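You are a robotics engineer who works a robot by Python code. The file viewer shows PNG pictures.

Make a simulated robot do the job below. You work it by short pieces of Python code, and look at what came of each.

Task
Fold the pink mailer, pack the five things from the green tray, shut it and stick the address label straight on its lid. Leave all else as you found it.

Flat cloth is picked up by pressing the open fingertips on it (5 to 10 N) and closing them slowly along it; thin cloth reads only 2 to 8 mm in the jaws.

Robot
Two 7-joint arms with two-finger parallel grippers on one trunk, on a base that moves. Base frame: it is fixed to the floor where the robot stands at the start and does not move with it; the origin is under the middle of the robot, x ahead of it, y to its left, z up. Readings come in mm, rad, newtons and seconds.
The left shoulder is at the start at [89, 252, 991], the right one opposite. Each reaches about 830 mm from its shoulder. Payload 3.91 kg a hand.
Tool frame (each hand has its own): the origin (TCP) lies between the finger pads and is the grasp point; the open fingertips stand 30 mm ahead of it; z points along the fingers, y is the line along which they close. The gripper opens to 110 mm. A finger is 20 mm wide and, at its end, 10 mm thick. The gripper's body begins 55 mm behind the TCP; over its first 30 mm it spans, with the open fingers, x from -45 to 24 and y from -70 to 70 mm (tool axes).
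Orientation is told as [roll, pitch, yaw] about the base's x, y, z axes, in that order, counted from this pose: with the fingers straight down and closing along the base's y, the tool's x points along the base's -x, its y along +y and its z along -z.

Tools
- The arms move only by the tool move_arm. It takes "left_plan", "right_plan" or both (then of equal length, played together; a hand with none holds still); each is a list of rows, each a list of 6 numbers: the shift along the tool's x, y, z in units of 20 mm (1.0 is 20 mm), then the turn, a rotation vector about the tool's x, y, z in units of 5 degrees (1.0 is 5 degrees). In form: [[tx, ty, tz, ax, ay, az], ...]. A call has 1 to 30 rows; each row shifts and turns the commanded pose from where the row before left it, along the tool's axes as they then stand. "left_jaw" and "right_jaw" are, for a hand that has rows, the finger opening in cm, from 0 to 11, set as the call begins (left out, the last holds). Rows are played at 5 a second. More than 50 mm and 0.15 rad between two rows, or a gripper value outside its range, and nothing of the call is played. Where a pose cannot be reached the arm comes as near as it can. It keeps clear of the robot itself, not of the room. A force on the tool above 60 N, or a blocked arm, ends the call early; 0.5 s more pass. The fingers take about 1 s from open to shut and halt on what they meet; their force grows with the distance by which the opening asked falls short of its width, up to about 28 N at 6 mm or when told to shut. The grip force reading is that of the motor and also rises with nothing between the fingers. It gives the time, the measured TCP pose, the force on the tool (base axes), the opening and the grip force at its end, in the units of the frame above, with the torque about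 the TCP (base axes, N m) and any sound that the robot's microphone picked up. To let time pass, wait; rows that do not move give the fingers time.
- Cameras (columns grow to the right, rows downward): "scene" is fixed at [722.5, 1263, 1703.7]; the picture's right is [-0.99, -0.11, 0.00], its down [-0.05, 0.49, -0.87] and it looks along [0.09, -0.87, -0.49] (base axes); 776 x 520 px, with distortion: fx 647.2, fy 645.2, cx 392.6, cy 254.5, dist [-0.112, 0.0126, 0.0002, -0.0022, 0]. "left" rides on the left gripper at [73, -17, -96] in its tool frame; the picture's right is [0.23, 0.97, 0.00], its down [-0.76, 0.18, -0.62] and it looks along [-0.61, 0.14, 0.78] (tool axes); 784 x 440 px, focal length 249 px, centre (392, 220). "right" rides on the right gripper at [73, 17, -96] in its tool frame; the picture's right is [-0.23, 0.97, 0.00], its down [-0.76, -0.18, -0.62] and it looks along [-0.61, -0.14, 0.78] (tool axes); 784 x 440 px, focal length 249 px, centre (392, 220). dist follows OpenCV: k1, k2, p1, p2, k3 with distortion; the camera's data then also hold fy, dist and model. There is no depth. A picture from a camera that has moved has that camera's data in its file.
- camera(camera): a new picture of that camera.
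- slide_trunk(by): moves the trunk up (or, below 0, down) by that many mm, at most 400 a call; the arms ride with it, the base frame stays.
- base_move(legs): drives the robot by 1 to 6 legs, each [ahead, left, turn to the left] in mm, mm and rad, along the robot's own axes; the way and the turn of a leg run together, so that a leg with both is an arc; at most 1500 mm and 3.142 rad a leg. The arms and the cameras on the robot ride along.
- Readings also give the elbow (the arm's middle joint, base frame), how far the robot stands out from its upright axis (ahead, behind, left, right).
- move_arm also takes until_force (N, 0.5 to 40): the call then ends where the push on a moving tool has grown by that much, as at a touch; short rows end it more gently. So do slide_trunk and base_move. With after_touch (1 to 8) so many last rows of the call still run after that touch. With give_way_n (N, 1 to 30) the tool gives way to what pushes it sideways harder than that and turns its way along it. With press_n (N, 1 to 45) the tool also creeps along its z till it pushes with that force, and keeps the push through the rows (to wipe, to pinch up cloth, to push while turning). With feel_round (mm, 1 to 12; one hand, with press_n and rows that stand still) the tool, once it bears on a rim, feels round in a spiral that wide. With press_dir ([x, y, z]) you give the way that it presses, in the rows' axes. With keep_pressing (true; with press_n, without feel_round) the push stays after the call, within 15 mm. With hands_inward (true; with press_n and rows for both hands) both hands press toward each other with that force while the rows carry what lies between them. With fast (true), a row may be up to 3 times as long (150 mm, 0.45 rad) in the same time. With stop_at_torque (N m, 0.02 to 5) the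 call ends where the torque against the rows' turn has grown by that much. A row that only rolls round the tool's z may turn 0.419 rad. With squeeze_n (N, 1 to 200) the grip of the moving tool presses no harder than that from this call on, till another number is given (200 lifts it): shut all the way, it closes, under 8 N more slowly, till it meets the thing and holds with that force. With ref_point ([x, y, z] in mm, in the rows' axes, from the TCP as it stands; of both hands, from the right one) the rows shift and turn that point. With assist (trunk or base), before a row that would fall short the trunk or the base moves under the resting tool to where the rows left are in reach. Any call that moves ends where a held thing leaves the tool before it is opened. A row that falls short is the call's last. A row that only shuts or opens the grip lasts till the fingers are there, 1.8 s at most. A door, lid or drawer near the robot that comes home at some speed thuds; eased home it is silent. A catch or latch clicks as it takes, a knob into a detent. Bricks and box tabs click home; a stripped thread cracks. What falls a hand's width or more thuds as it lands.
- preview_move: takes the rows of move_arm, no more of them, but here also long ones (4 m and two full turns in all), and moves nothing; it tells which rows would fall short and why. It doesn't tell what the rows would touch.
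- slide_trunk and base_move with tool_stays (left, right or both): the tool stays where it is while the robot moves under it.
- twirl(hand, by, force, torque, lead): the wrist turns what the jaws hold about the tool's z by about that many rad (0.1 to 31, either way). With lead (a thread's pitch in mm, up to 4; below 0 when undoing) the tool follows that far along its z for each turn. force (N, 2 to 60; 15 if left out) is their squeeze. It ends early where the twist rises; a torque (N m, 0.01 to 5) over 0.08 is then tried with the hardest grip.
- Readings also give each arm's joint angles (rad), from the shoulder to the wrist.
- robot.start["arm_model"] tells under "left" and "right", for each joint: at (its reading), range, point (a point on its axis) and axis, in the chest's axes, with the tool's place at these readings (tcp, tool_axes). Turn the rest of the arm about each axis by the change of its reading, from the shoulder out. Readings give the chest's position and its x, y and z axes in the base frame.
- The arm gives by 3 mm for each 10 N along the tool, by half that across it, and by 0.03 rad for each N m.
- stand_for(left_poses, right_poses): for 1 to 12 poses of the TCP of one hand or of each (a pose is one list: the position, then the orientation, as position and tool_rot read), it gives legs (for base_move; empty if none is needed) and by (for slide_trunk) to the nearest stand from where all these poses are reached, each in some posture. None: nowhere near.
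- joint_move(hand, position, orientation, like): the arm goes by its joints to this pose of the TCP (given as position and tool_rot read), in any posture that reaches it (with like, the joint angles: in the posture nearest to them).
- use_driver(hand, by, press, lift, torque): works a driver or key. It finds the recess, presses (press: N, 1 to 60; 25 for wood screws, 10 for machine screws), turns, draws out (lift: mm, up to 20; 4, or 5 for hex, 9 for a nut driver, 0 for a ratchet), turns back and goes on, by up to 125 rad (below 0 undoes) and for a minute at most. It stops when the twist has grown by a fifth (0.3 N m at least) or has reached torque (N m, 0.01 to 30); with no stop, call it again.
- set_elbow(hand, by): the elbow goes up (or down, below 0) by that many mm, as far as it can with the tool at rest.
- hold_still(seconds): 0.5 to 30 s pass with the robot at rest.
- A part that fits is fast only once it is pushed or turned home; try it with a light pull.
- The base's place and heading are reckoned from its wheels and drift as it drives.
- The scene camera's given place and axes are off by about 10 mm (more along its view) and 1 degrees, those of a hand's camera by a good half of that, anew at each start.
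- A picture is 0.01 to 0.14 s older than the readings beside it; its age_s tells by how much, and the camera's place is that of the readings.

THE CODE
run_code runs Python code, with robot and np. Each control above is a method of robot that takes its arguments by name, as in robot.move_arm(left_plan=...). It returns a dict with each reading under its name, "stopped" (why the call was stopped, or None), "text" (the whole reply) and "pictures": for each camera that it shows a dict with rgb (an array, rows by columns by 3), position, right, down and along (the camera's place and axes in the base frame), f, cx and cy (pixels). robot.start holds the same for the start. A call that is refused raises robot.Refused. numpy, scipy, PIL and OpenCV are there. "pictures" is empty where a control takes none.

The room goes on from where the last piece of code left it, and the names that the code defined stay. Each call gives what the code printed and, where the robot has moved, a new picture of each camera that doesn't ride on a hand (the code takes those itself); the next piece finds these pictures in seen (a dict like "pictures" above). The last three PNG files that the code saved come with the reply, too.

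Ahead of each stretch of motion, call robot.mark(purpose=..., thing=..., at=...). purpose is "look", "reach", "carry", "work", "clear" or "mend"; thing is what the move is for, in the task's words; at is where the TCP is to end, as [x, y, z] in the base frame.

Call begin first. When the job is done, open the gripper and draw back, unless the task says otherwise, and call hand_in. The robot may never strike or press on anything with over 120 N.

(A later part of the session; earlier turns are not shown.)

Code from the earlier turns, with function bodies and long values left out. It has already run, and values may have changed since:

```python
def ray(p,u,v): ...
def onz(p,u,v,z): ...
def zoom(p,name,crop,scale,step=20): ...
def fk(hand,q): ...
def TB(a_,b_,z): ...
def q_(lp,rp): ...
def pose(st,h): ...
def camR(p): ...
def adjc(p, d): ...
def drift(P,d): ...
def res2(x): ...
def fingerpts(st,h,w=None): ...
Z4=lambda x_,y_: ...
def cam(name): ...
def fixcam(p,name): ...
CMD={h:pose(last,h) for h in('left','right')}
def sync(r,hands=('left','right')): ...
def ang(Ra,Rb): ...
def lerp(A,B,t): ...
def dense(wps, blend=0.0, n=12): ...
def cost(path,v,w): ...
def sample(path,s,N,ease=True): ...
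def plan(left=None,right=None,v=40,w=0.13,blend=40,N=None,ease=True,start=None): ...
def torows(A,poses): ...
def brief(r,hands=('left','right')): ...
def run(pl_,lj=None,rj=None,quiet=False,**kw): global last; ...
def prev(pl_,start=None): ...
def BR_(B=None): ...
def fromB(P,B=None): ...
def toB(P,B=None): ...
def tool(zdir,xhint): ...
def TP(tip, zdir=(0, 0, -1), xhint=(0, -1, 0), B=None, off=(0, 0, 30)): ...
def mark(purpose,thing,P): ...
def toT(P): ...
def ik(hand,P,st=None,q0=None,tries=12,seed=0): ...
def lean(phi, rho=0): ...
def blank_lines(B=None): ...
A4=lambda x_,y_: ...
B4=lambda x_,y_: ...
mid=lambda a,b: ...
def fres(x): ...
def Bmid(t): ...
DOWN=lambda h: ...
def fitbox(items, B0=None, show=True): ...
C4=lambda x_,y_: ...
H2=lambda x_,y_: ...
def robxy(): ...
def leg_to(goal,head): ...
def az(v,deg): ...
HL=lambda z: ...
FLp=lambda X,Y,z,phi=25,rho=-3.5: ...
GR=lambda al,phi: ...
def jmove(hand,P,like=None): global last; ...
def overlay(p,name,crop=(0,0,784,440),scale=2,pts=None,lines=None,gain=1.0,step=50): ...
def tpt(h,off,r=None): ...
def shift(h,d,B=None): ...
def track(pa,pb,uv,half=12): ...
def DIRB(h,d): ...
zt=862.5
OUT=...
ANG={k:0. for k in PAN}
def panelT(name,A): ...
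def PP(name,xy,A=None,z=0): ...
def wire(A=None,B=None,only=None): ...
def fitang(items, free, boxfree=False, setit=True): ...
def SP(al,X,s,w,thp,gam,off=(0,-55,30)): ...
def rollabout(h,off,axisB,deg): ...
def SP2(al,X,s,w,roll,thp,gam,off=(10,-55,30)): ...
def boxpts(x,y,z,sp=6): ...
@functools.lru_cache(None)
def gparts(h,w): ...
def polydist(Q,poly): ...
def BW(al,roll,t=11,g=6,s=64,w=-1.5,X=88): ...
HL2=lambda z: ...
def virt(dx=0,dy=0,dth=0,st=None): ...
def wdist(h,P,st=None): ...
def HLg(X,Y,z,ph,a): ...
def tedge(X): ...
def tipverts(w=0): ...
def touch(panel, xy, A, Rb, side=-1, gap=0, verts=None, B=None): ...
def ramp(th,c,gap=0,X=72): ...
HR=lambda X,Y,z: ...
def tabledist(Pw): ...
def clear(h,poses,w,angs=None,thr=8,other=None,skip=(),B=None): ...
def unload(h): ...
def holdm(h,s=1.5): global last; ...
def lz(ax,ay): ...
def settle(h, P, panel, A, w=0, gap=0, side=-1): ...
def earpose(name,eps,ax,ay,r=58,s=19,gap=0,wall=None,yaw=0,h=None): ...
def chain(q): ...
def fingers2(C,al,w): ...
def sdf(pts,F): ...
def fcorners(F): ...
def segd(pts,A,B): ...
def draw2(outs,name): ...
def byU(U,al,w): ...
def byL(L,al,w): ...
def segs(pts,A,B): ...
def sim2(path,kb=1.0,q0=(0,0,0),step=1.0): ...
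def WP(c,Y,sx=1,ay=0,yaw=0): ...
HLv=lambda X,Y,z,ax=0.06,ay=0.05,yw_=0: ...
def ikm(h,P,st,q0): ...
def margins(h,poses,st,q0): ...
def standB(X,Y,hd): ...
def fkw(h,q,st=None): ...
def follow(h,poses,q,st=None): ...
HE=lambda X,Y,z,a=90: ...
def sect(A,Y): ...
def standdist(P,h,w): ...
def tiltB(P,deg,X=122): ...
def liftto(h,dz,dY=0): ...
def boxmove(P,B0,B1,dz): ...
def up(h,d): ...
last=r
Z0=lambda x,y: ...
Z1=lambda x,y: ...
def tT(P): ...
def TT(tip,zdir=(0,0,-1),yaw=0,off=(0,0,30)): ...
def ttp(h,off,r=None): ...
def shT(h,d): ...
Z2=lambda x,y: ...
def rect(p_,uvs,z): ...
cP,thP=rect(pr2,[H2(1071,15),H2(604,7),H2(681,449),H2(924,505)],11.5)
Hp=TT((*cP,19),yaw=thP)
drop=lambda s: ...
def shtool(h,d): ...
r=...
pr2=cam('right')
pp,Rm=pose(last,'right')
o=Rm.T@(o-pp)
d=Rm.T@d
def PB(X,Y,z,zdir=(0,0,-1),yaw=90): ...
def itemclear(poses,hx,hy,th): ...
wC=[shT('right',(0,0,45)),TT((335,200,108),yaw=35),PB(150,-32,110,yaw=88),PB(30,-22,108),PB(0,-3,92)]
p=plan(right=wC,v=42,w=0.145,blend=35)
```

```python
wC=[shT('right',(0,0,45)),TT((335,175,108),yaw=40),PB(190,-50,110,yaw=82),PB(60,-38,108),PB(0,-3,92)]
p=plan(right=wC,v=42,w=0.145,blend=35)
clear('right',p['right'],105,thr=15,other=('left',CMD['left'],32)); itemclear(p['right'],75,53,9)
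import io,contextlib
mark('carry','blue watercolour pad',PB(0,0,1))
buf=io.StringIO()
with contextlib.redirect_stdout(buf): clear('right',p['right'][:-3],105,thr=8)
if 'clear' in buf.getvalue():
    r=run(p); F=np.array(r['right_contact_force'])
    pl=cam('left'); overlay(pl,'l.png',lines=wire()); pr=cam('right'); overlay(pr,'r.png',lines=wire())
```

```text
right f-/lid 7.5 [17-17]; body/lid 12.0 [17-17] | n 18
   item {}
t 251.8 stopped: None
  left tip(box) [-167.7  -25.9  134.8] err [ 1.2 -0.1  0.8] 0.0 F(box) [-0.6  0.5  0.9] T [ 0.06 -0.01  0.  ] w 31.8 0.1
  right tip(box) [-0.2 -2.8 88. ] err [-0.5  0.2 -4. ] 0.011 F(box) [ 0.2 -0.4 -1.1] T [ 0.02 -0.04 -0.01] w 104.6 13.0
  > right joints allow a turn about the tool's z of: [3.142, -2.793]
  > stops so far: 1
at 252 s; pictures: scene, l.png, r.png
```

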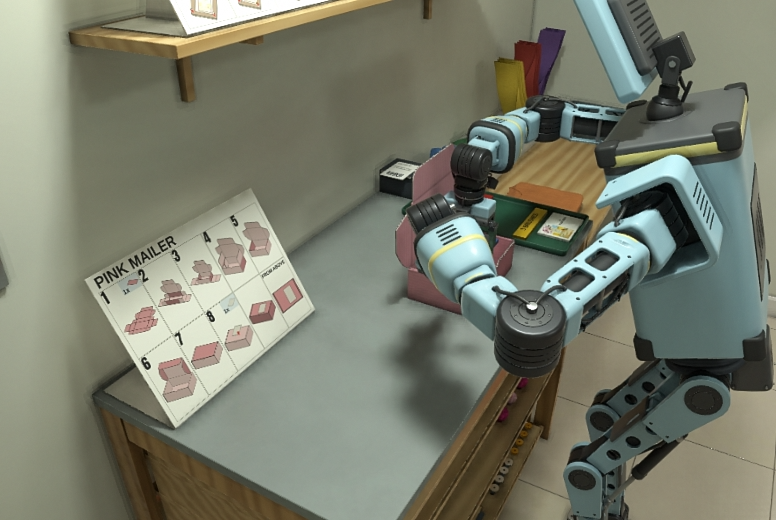

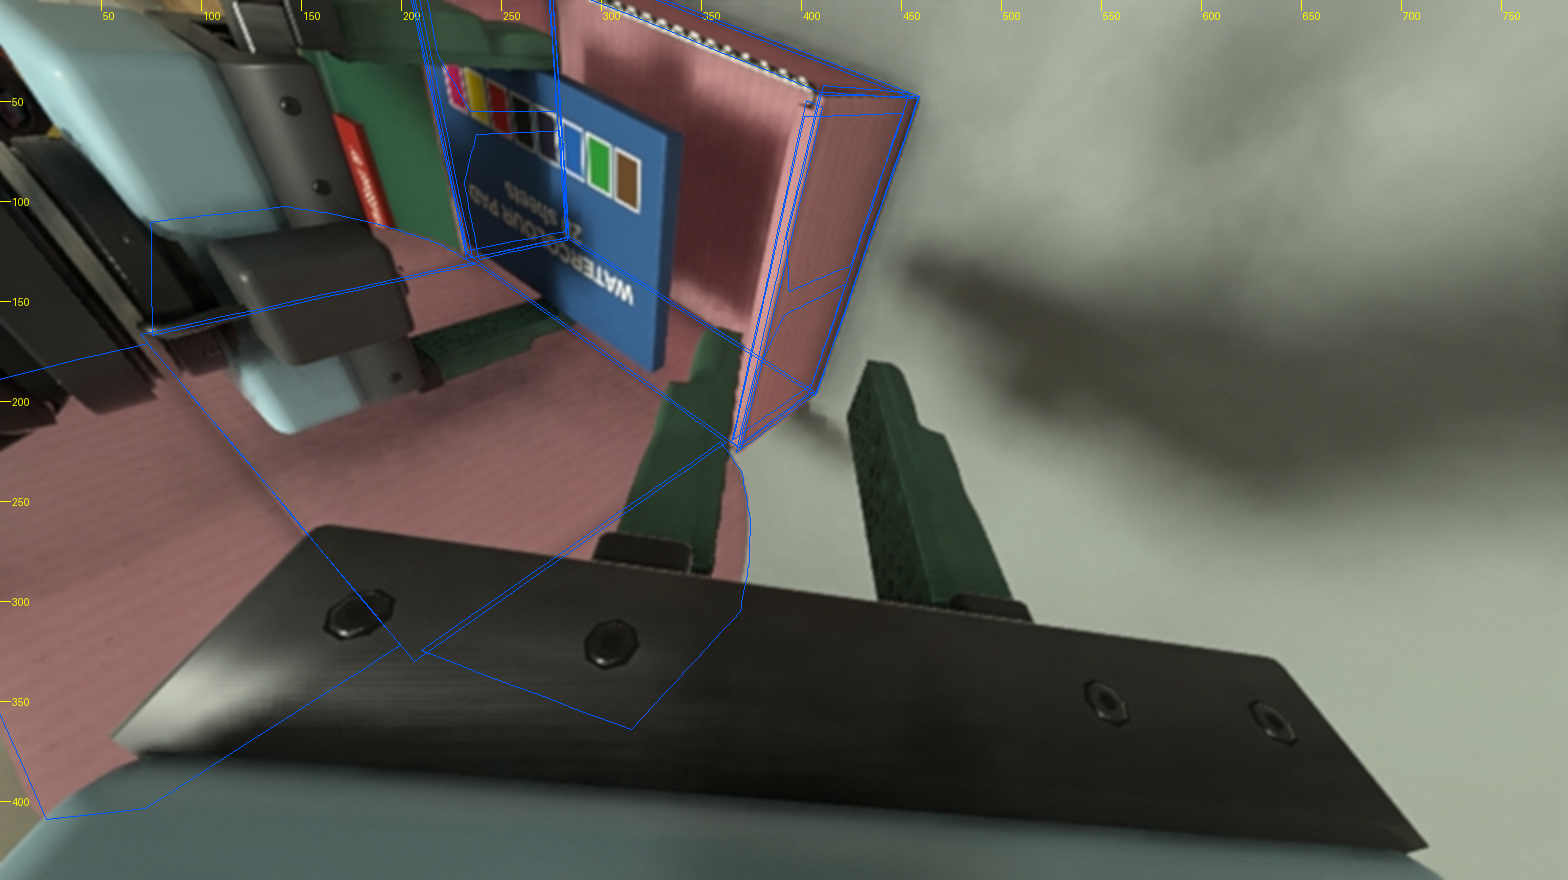

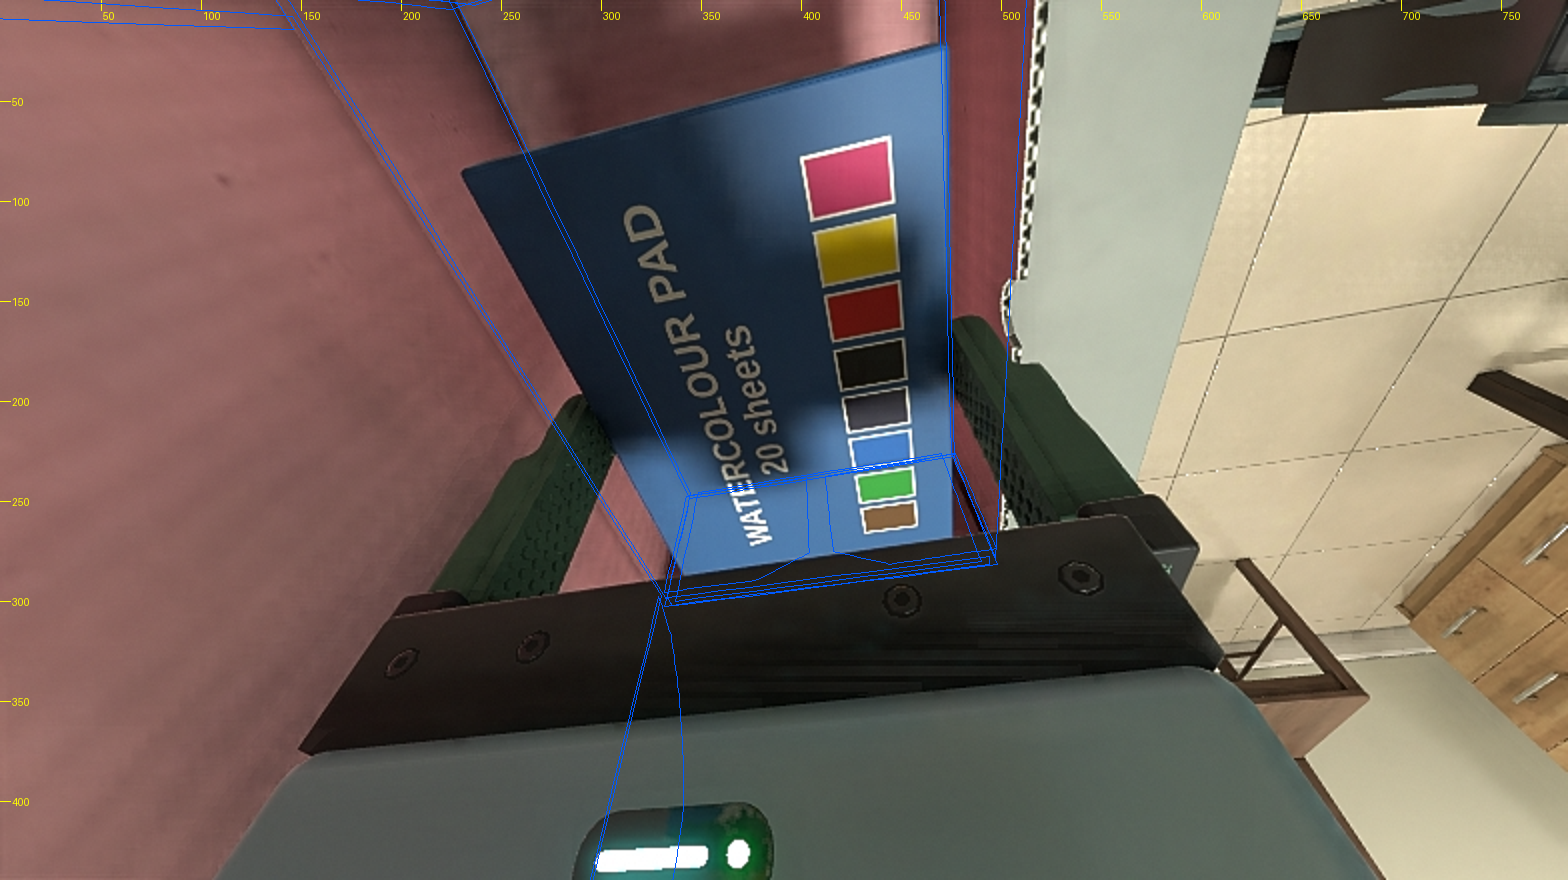

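```python
r=run(plan(right=[PB(0,-1.5,12)],v=22),quiet=True); print(tpt('right',(0,0,30)).round(1),r['right_contact_force'])
r=run({'right':[shift('right',(0,0,-d)) for d in(5,9,12)]},until_force=3,quiet=True); print(r['stopped'],tpt('right',(0,0,30)).round(1),r['right_contact_force'])
if tpt('right',(0,0,30))[2]<4:
    mark('clear','blue watercolour pad',PB(0,-3,100))
    P0=shift('right',(0,0,0.7))
    r=run({'right':[P0]+plan(right=[PB(0,-2,96)],v=32,start={'right':P0})['right']},rj=109.5,quiet=True)
    pl=cam('left'); overlay(pl,'l.png',(100,0,500,260),3,lines=wire())
    cB=np.array([404.3,138.2]); Hb=TT((cB[0],cB[1]+3,30),yaw=89.4)
    p=plan(right=[PB(50,-38,108),PB(200,-48,108),TT((cB[0]-25,cB[1]+3,85),yaw=89.4),Hb],v=45,blend=35)
    clear('right',p['right'],np.maximum(48,109-20*np.arange(len(p['right']))),thr=8)
    mark('reach','yellow brushes',Hb)
    r=run(p,rj=48)
    pr=cam('right'); overlay(pr,'r.png')
```

```text
[ 1.  -1.3  8. ] [0.2, 1.3, -0.9]
stopped in row 3 (right hand): the force on the tool changed by as much as was asked; the commanded pose now lies on the row's line, as far along as the tool got [ 1.7 -0.2  0.8] [0.9, -0.8, 0.0]
   right clear | n 10
t 258.3 stopped: None
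  left tip(box) [-168.   -25.9  134.8] err [ 0.8 -0.2  0.8] 0.001 F(box) [0.1 0.3 0.3] T [ 0.01  0.01 -0.02] w 31.8 0.1
  right tip(box) [360.6 -49.   27.6] err [ 1.5 -0.1 -2.4] 0.011 F(box) [-0.7  0.3 -0.6] T [-0.02  0.   -0.01] w 50.4 0.1
  > right joints allow a turn about the tool's z of: [3.491, -2.443]
  > stops so far: 1
at 258 s; pictures: scene, l.png, r.png
```

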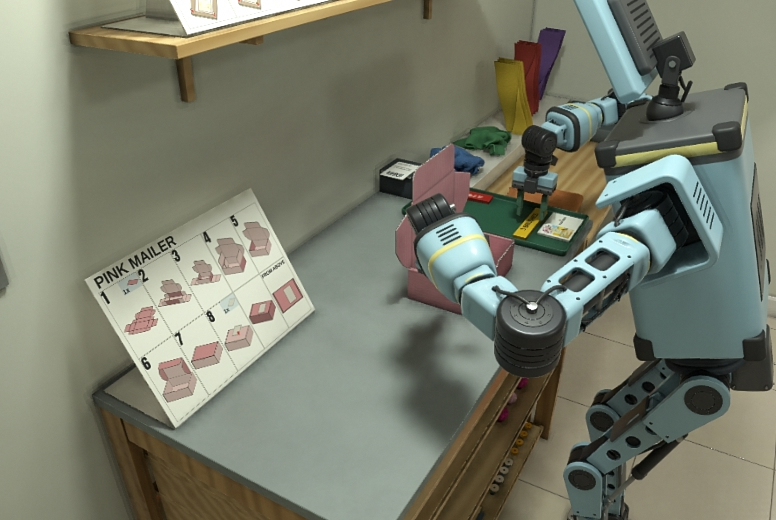

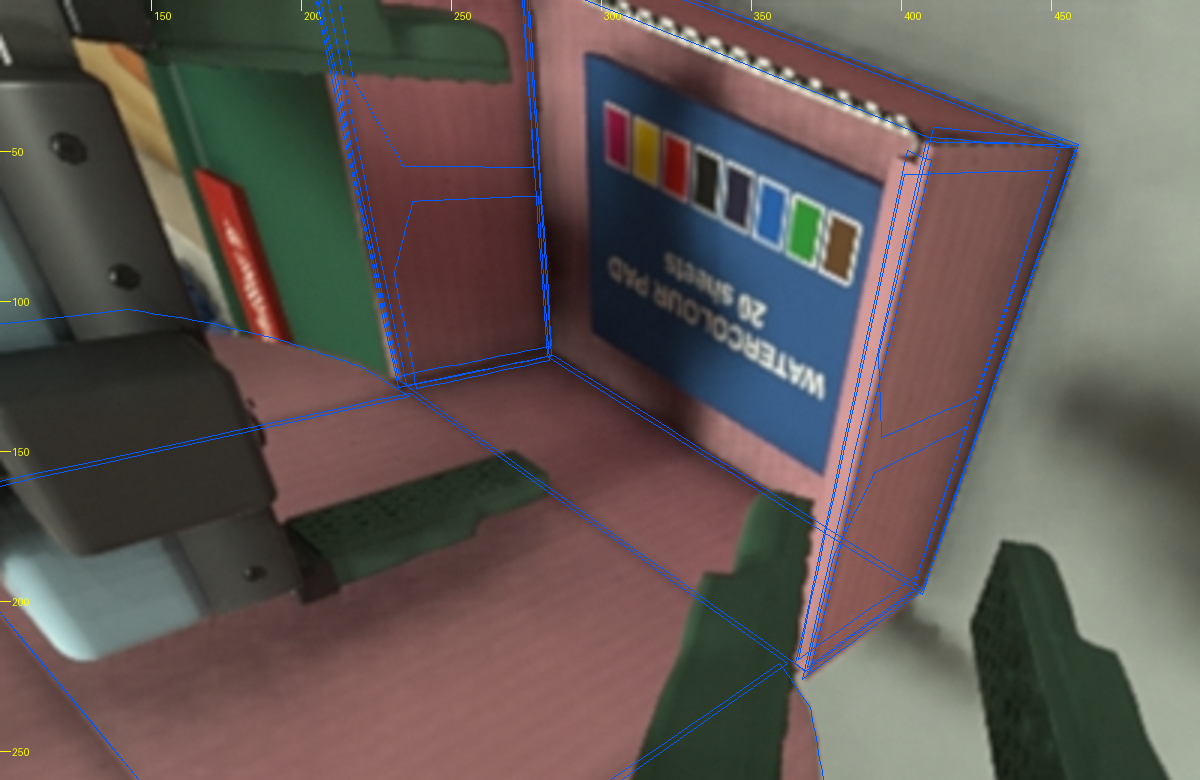

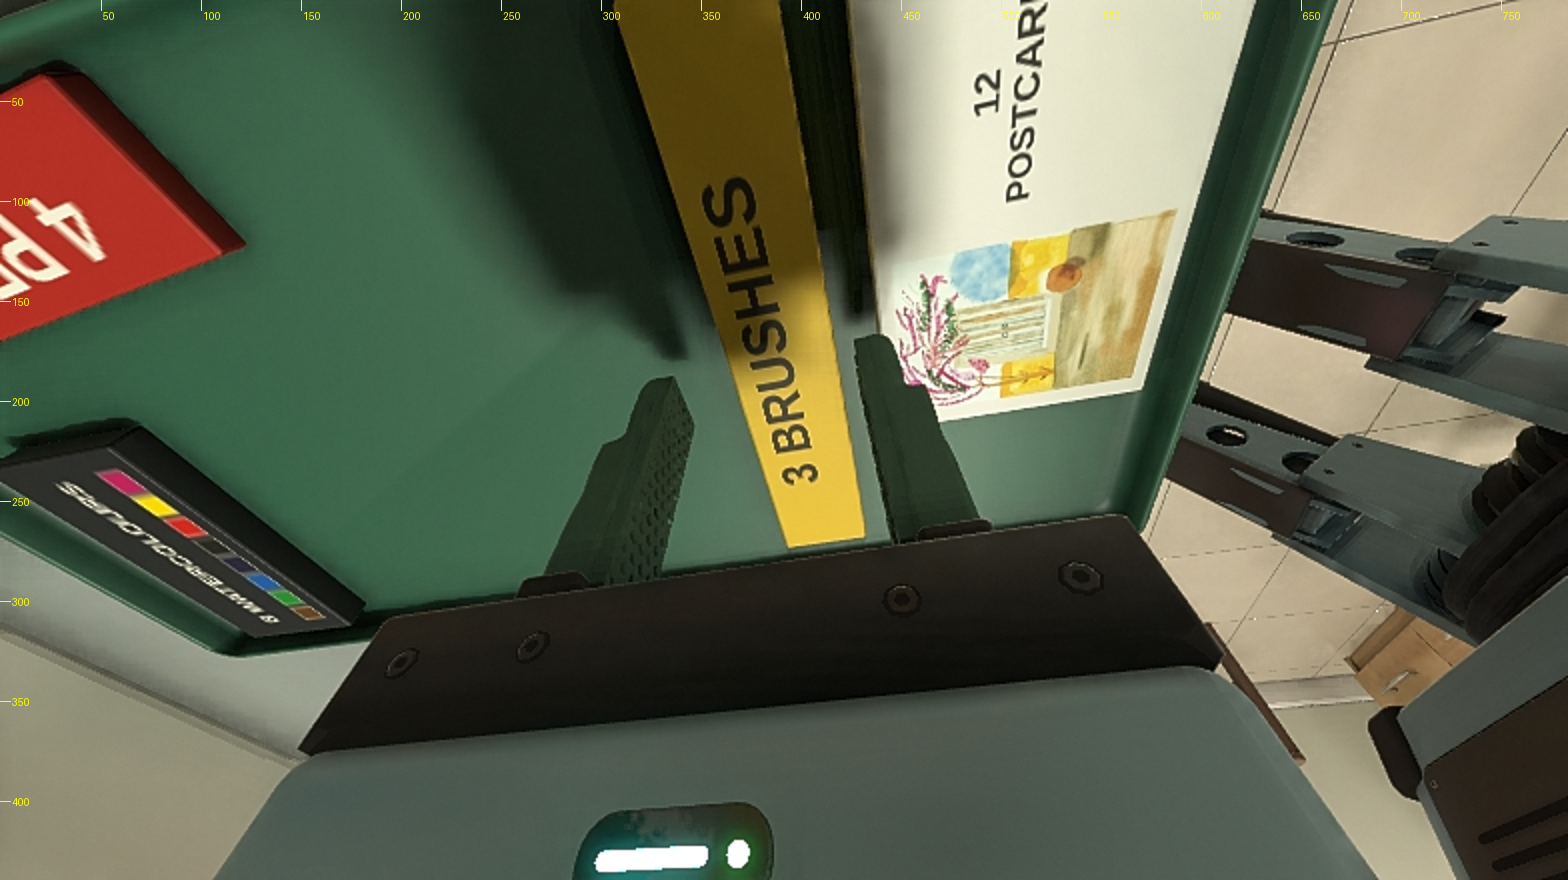

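```python
for nm,uv,z in(('brush F',(822,270),13.5),('brush B',(703,290),13.5),('brush FL',(865,537),13.5),('brush BL',(789,548),13.5),('brush F0',(780,2),13.5),('brush B0',(613,2),13.5),('post B',(875,270),10.5),('post F',(1190,215),10.5),('post FL',(1141,389),10.5),('post F0',(1252,2),10.5),('rim in',(1237,215),18),('rim out',(1260,215),18),('fingerF in',(855,340),27.6),('fingerF out',(892,340),27.6),('fingerB in',(675,378),27.6),
 ('pen FL',(222,253),13),('pen FL bot',(246,244),2.5),('pen FR',(45,75),13),('pen L',(2,339),13),('paint FR',(120,443),17),('paint FR bot',(135,422),2.5),('paint FL',(352,622),17),('paint BL',(260,637),17),('paint R',(2,466),17)):
    print(nm,tT(onz(pr,*H2(*uv),zt+z)))
print(ttp('right',(10,25.2,30)),ttp('right',(10,-25.2,30)),last['right_width'])
```

```text
brush F [432.8 118.7  13.5]
brush B [434.7 154.6  13.5]
brush FL [311.3 121.3  13.5]
brush BL [311.3 155.7  13.5]
brush F0 [492.8 117.3  13.5]
brush B0 [500.9 152.8  13.5]
post B [428.2 103.4  10.5]
post F [424.2  16.3  10.5]
post FL [365.5  17.2  10.5]
post F0 [469.6  15.2  10.5]
rim in [424.7   9.3  18. ]
rim out [423.3   3.4  18. ]
fingerF in [415.8 112.9  27.6]
fingerF out [413.5 102.4  27.6]
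fingerB in [415.2 168.3  27.6]
pen FL [475.7 286.5  13. ]
pen FL bot [475.5 289.    2.5]
pen FR [518.8 289.3  13. ]
pen L [469.1 381.3  13. ]
paint FR [428.1 381.9  17. ]
paint FR bot [429.1 392.2   2.5]
paint FL [306.6 389.5  17. ]
paint BL [304.7 449.4  17. ]
paint R [429.1 438.1  17. ]
[415.6 115.8  27.6] [415.7 166.2  27.4] 50.4
at 258 s; pictures: none, as the robot has not moved
```

```python
r=run({'right':[shT('right',(-1.3,3.8,-d)) for d in(5,13,20,24)]},until_force=4,quiet=True); print(r['stopped'],ttp('right',(0,0,30)),r['right_width'])
if ttp('right',(0,0,30))[2]<7:
    r=run({'right':[shT('right',(0,-2,0)),shT('right',(0,-4,0))]},rj=0,squeeze_n=12,quiet=True); print(r['right_width'],r['right_finger_force'],r['right_contact_force'],ttp('right',(0,0,30)))
    if 30<r['right_width']<40:
        p=plan(right=[shT('right',(0,0,50)),PB(250,-48,112),PB(40,-42,110),PB(0,-38,92),PB(0,-38,24)],v=42,blend=25)
        clear('right',p['right'],36,thr=8,other=('left',CMD['left'],32)); itemclear(p['right'],98,18,11)
        pr=cam('right'); overlay(pr,'r.png')
```

```text
stopped in row 4 (right hand): the force on the tool changed by as much as was asked; the commanded pose now lies on the row's line, as far along as the tool got [403.8 144.   14.2] 48.5
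at 260 s; pictures: scene
```

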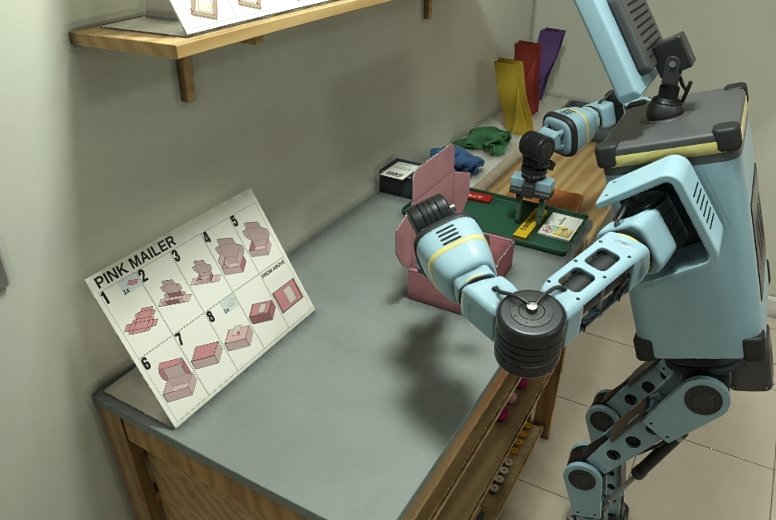

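```python
pr=cam('right'); zoom(pr,'r.png',(300,110,500,290),6,10); print(last['right_contact_force'],last['right_ft_torque'])
```

```text
[0.4, -0.4, 1.2] [-0.02, 0.01, 0.0]
at 260 s; pictures: r.png
```

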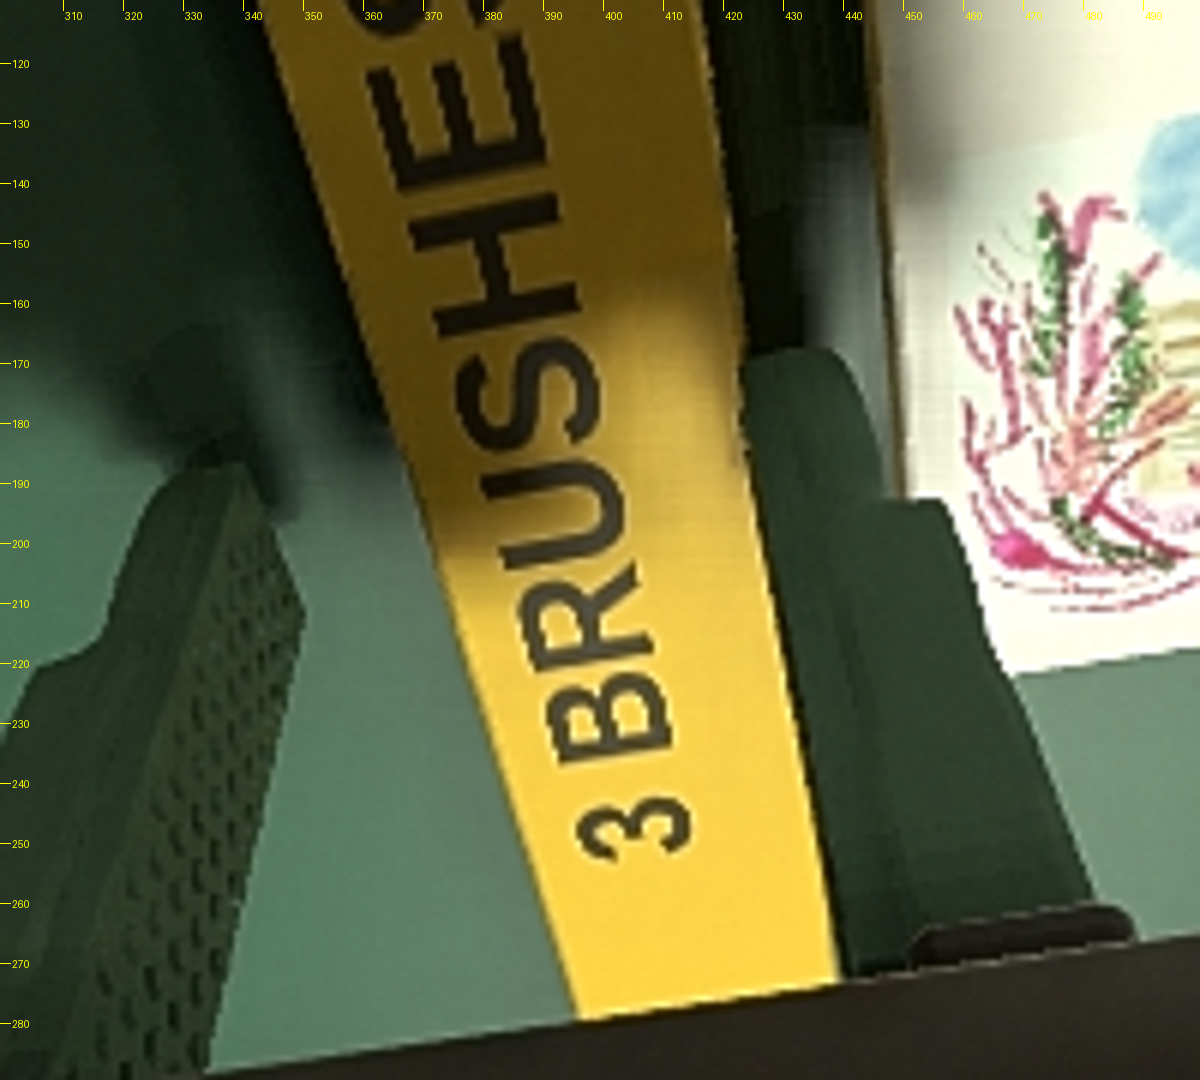

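```python
r=run({'right':[shT('right',(0,-2.3,0.7)),shT('right',(0,-2.3,-5)),shT('right',(0,-2.3,-10))]},until_force=4,quiet=True); print(r['stopped'],ttp('right',(0,0,30)),r['right_width'])
if ttp('right',(0,0,30))[2]<7:
    r=run({'right':[shT('right',(0,-1,0)),shT('right',(0,-3,0))]},rj=0,squeeze_n=12,quiet=True); print(r['right_width'],r['right_finger_force'],r['right_contact_force'],ttp('right',(0,0,30)))
    if 30<r['right_width']<40:
        p=plan(right=[shT('right',(0,0,50)),PB(250,-48,112),PB(40,-42,110),PB(0,-38,92),PB(0,-38,24)],v=42,blend=25)
        clear('right',p['right'],36,thr=8,other=('left',CMD['left'],32)); itemclear(p['right'],98,18,11)
pr=cam('right'); overlay(pr,'r.png')
```

```text
stopped in row 3 (right hand): the force on the tool changed by as much as was asked; the commanded pose now lies on the row's line, as far along as the tool got [403.6 143.4  13. ] 48.5
at 261 s; pictures: scene, r.png
```

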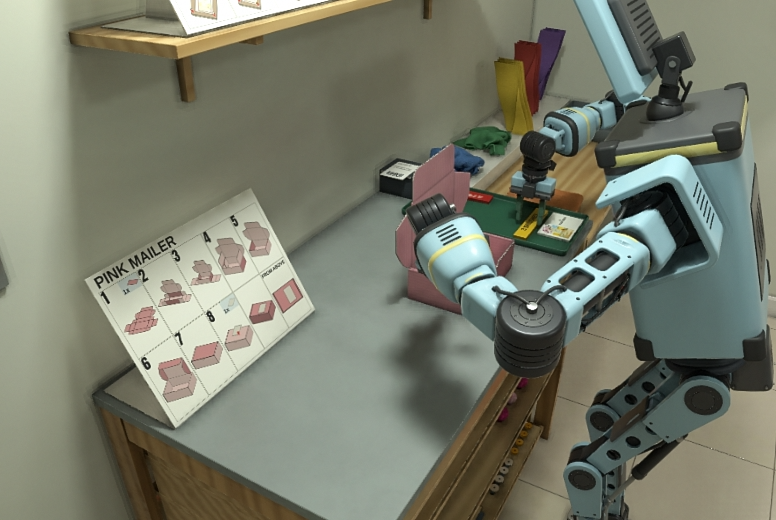

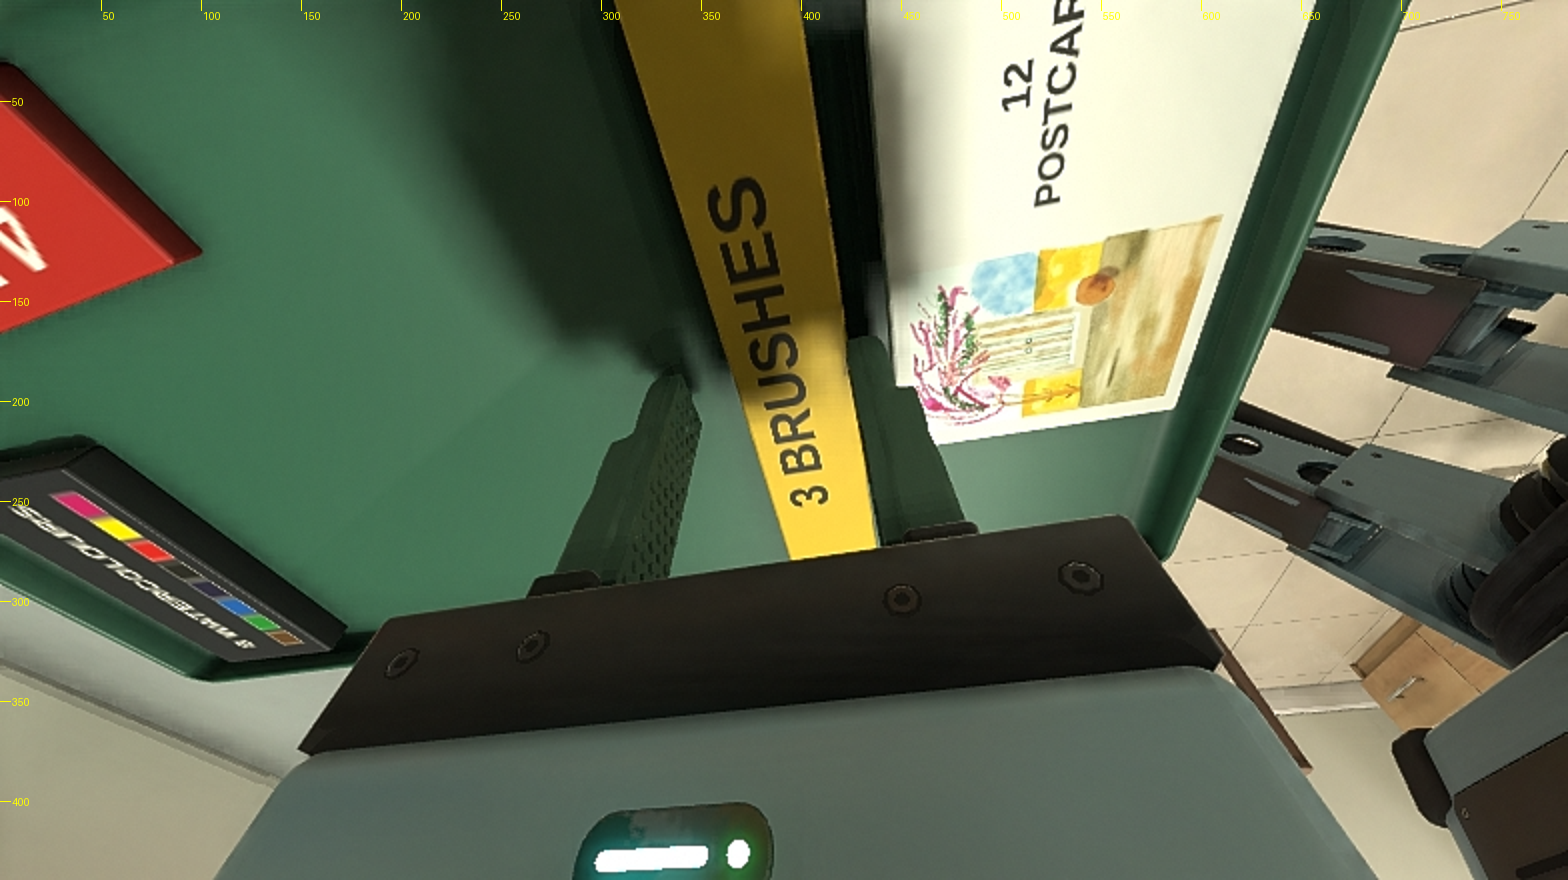

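```python
mark('mend','yellow brushes',shT('right',(0,-1,4)))
r=run({'right':[shT('right',(0,-0.7,4))]},quiet=True); print(ttp('right',(0,0,30)),r['right_width'])
pr=cam('right'); zoom(pr,'r.png',(380,120,480,220),10,10)
```

```text
[402.7 140.7  17.3] 48.5
at 262 s; pictures: scene, r.png
```

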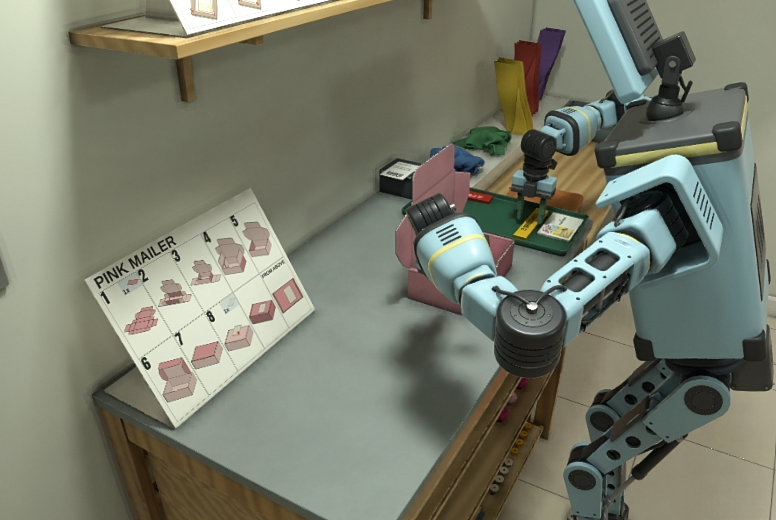

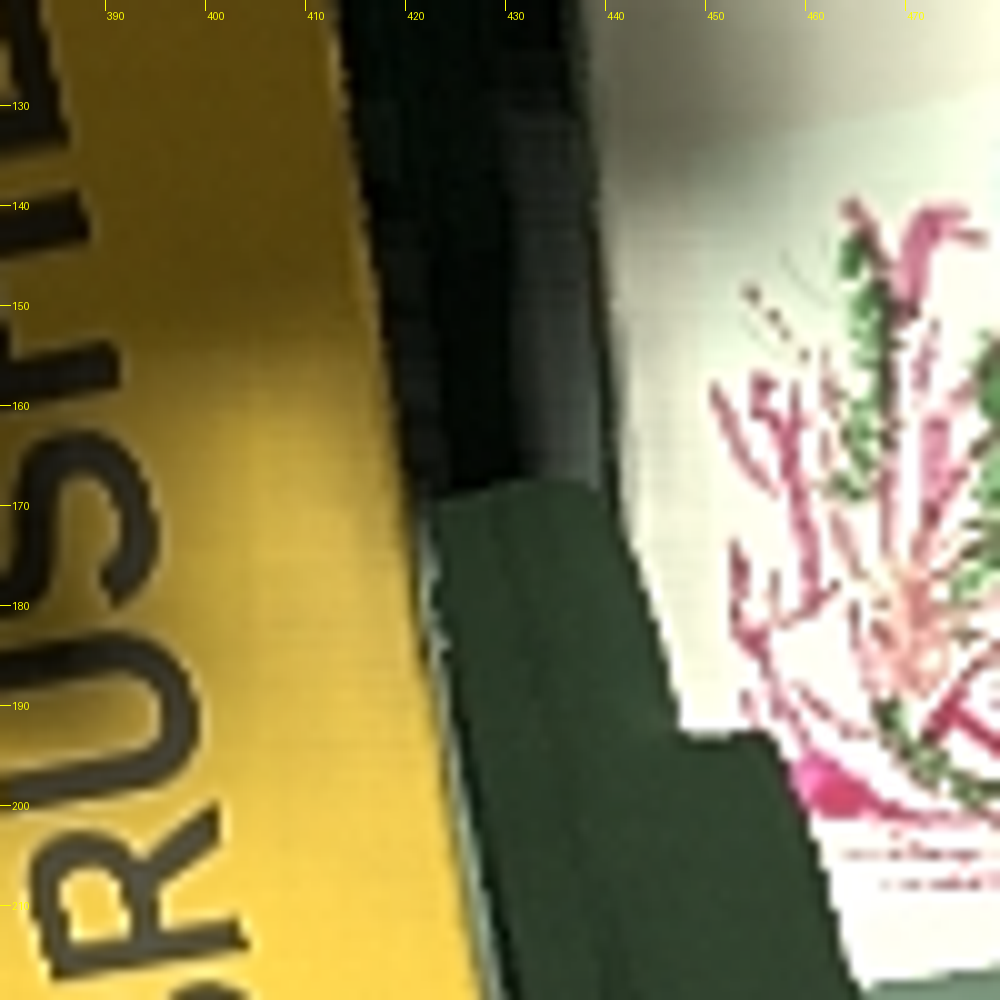

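```python
mark('reach','yellow brushes',shT('right',(0,0,-13.5)))
r=run({'right':[shT('right',(0,0,-d)) for d in(5,10,13.5)]},until_force=5,quiet=True); print(r['stopped'],ttp('right',(0,0,30)),r['right_width'])
if ttp('right',(0,0,30))[2]<7.5:
    r=run({'right':[shT('right',(0,0,0)),shT('right',(0,-1,0))]},rj=0,squeeze_n=12,quiet=True); print(r['right_width'],r['right_finger_force'],r['right_contact_force'],ttp('right',(0,0,30)))
    if 30<r['right_width']<40:
        p=plan(right=[shT('right',(0,0,50)),PB(250,-48,112),PB(40,-42,110),PB(0,-38,92),PB(0,-38,24)],v=42,blend=25)
        clear('right',p['right'],36,thr=8,other=('left',CMD['left'],32)); itemclear(p['right'],98,18,11)
pr=cam('right'); overlay(pr,'r.png')
```

```text
stopped in row 3 (right hand): the force on the tool changed by as much as was asked; the commanded pose now lies on the row's line, as far along as the tool got [403.5 142.   13.4] 48.5
at 263 s; pictures: scene, r.png
```

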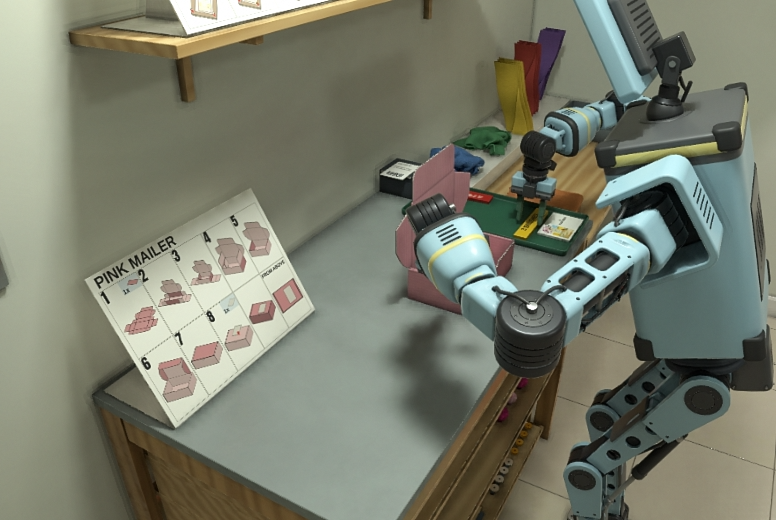

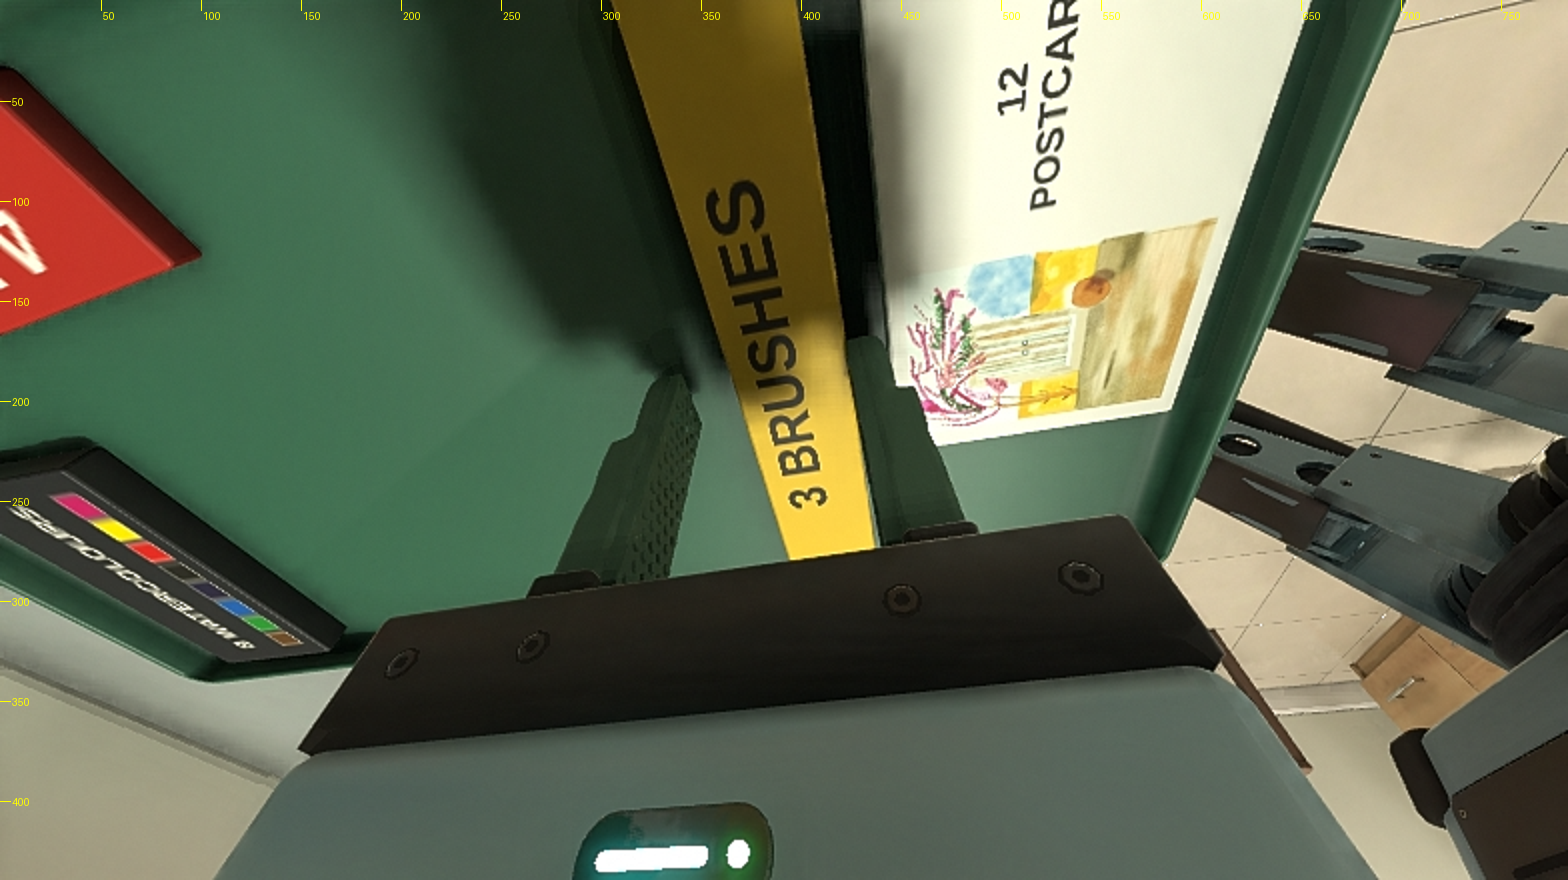

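```python
mark('mend','yellow brushes',shT('right',(0,8,-9.5)))
r=run({'right':[shT('right',(0,0,2.5)),shT('right',(0,-4.5,2.5)),shT('right',(0,-4.5,-1.6))]},quiet=True); print(ttp('right',(0,0,30)),r['right_contact_force'])
r=run({'right':[shT('right',(0,5,0)),shT('right',(0,10,0)),shT('right',(0,9,-4)),shT('right',(0,8.5,-7.8))]},until_force=5,quiet=True); print(r['stopped'],ttp('right',(0,0,30)),r['right_width'])
if ttp('right',(0,0,30))[2]<7.5:
    r=run({'right':[shT('right',(0,0,0)),shT('right',(0,-1,0))]},rj=0,squeeze_n=12,quiet=True); print(r['right_width'],r['right_finger_force'],r['right_contact_force'],ttp('right',(0,0,30)))
    if 30<r['right_width']<40:
        p=plan(right=[shT('right',(0,0,50)),PB(250,-48,112),PB(40,-42,110),PB(0,-38,92),PB(0,-38,24)],v=42,blend=25)
        clear('right',p['right'],36,thr=8,other=('left',CMD['left'],32)); itemclear(p['right'],98,18,11)
pr=cam('right'); overlay(pr,'r.png')
```

```text
[403.5 137.   12.3] [-0.5, 0.5, 0.0]
None [403.2 146.5   3.1] 48.5
35.0 10.4 [-0.9, 0.2, 0.0] [403.3 146.2   3.4]
   right f+/front 6.8 [11-12] | n 13
   item {'stripR': (14.1, 10, 10), 'inR': (13.4, 10, 12), 'inL': (14.5, 11, 12)}
at 266 s; pictures: scene, r.png
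```

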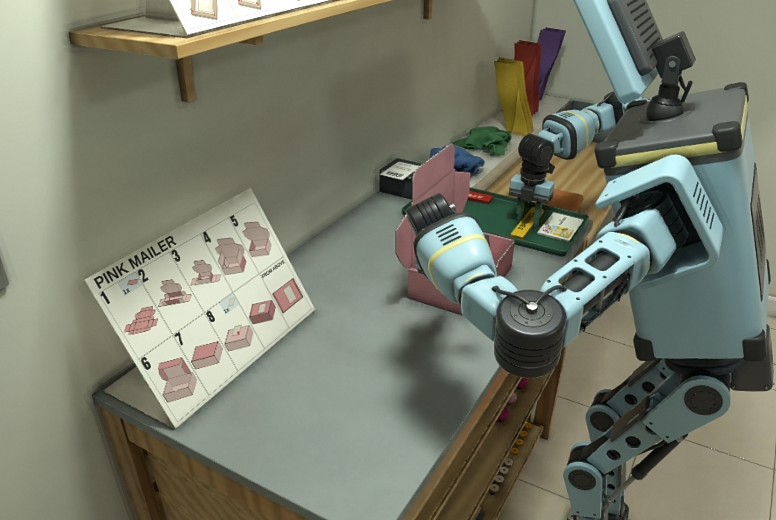

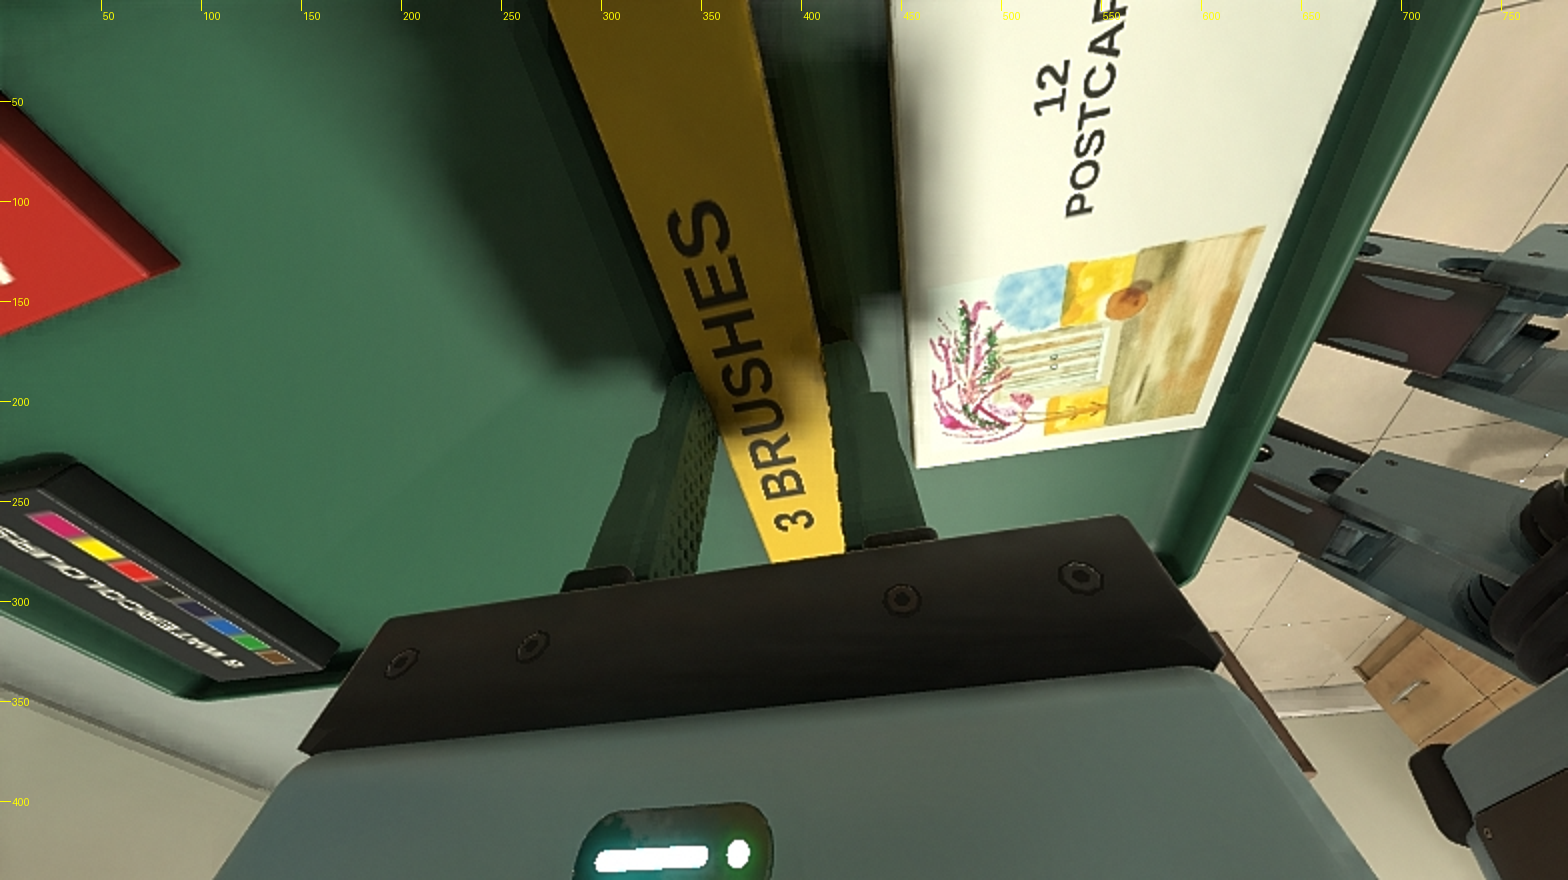

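```python
sync(last,['right'])
p=plan(right=[shT('right',(0,0,50)),PB(250,-48,112),PB(40,-42,110),PB(0,-39,92),PB(0,-39,24)],v=40,blend=25)
mark('carry','yellow brushes',PB(0,-39,10))
r=run(p,quiet=True); print(tpt('right',(0,0,30)).round(1),r['right_contact_force'],r['right_width'])
r=run({'right':[shift('right',(0,0,-d)) for d in(5,10,14,16)]},until_force=3,quiet=True); print(r['stopped'],tpt('right',(0,0,30)).round(1),r['right_contact_force'])
pl=cam('left'); overlay(pl,'l.png',(100,0,500,260),3); pr=cam('right'); overlay(pr,'r.png',lines=wire())
```

```text
[ -0.3 -40.9  22.4] [-0.7, 0.9, -0.5] 35.0
stopped in row 4 (right hand): the force on the tool changed by as much as was asked; the commanded pose now lies on the row's line, as far along as the tool got [ -1.  -39.1  12. ] [0.8, 0.1, 0.5]
at 271 s; pictures: scene, l.png, r.png
```

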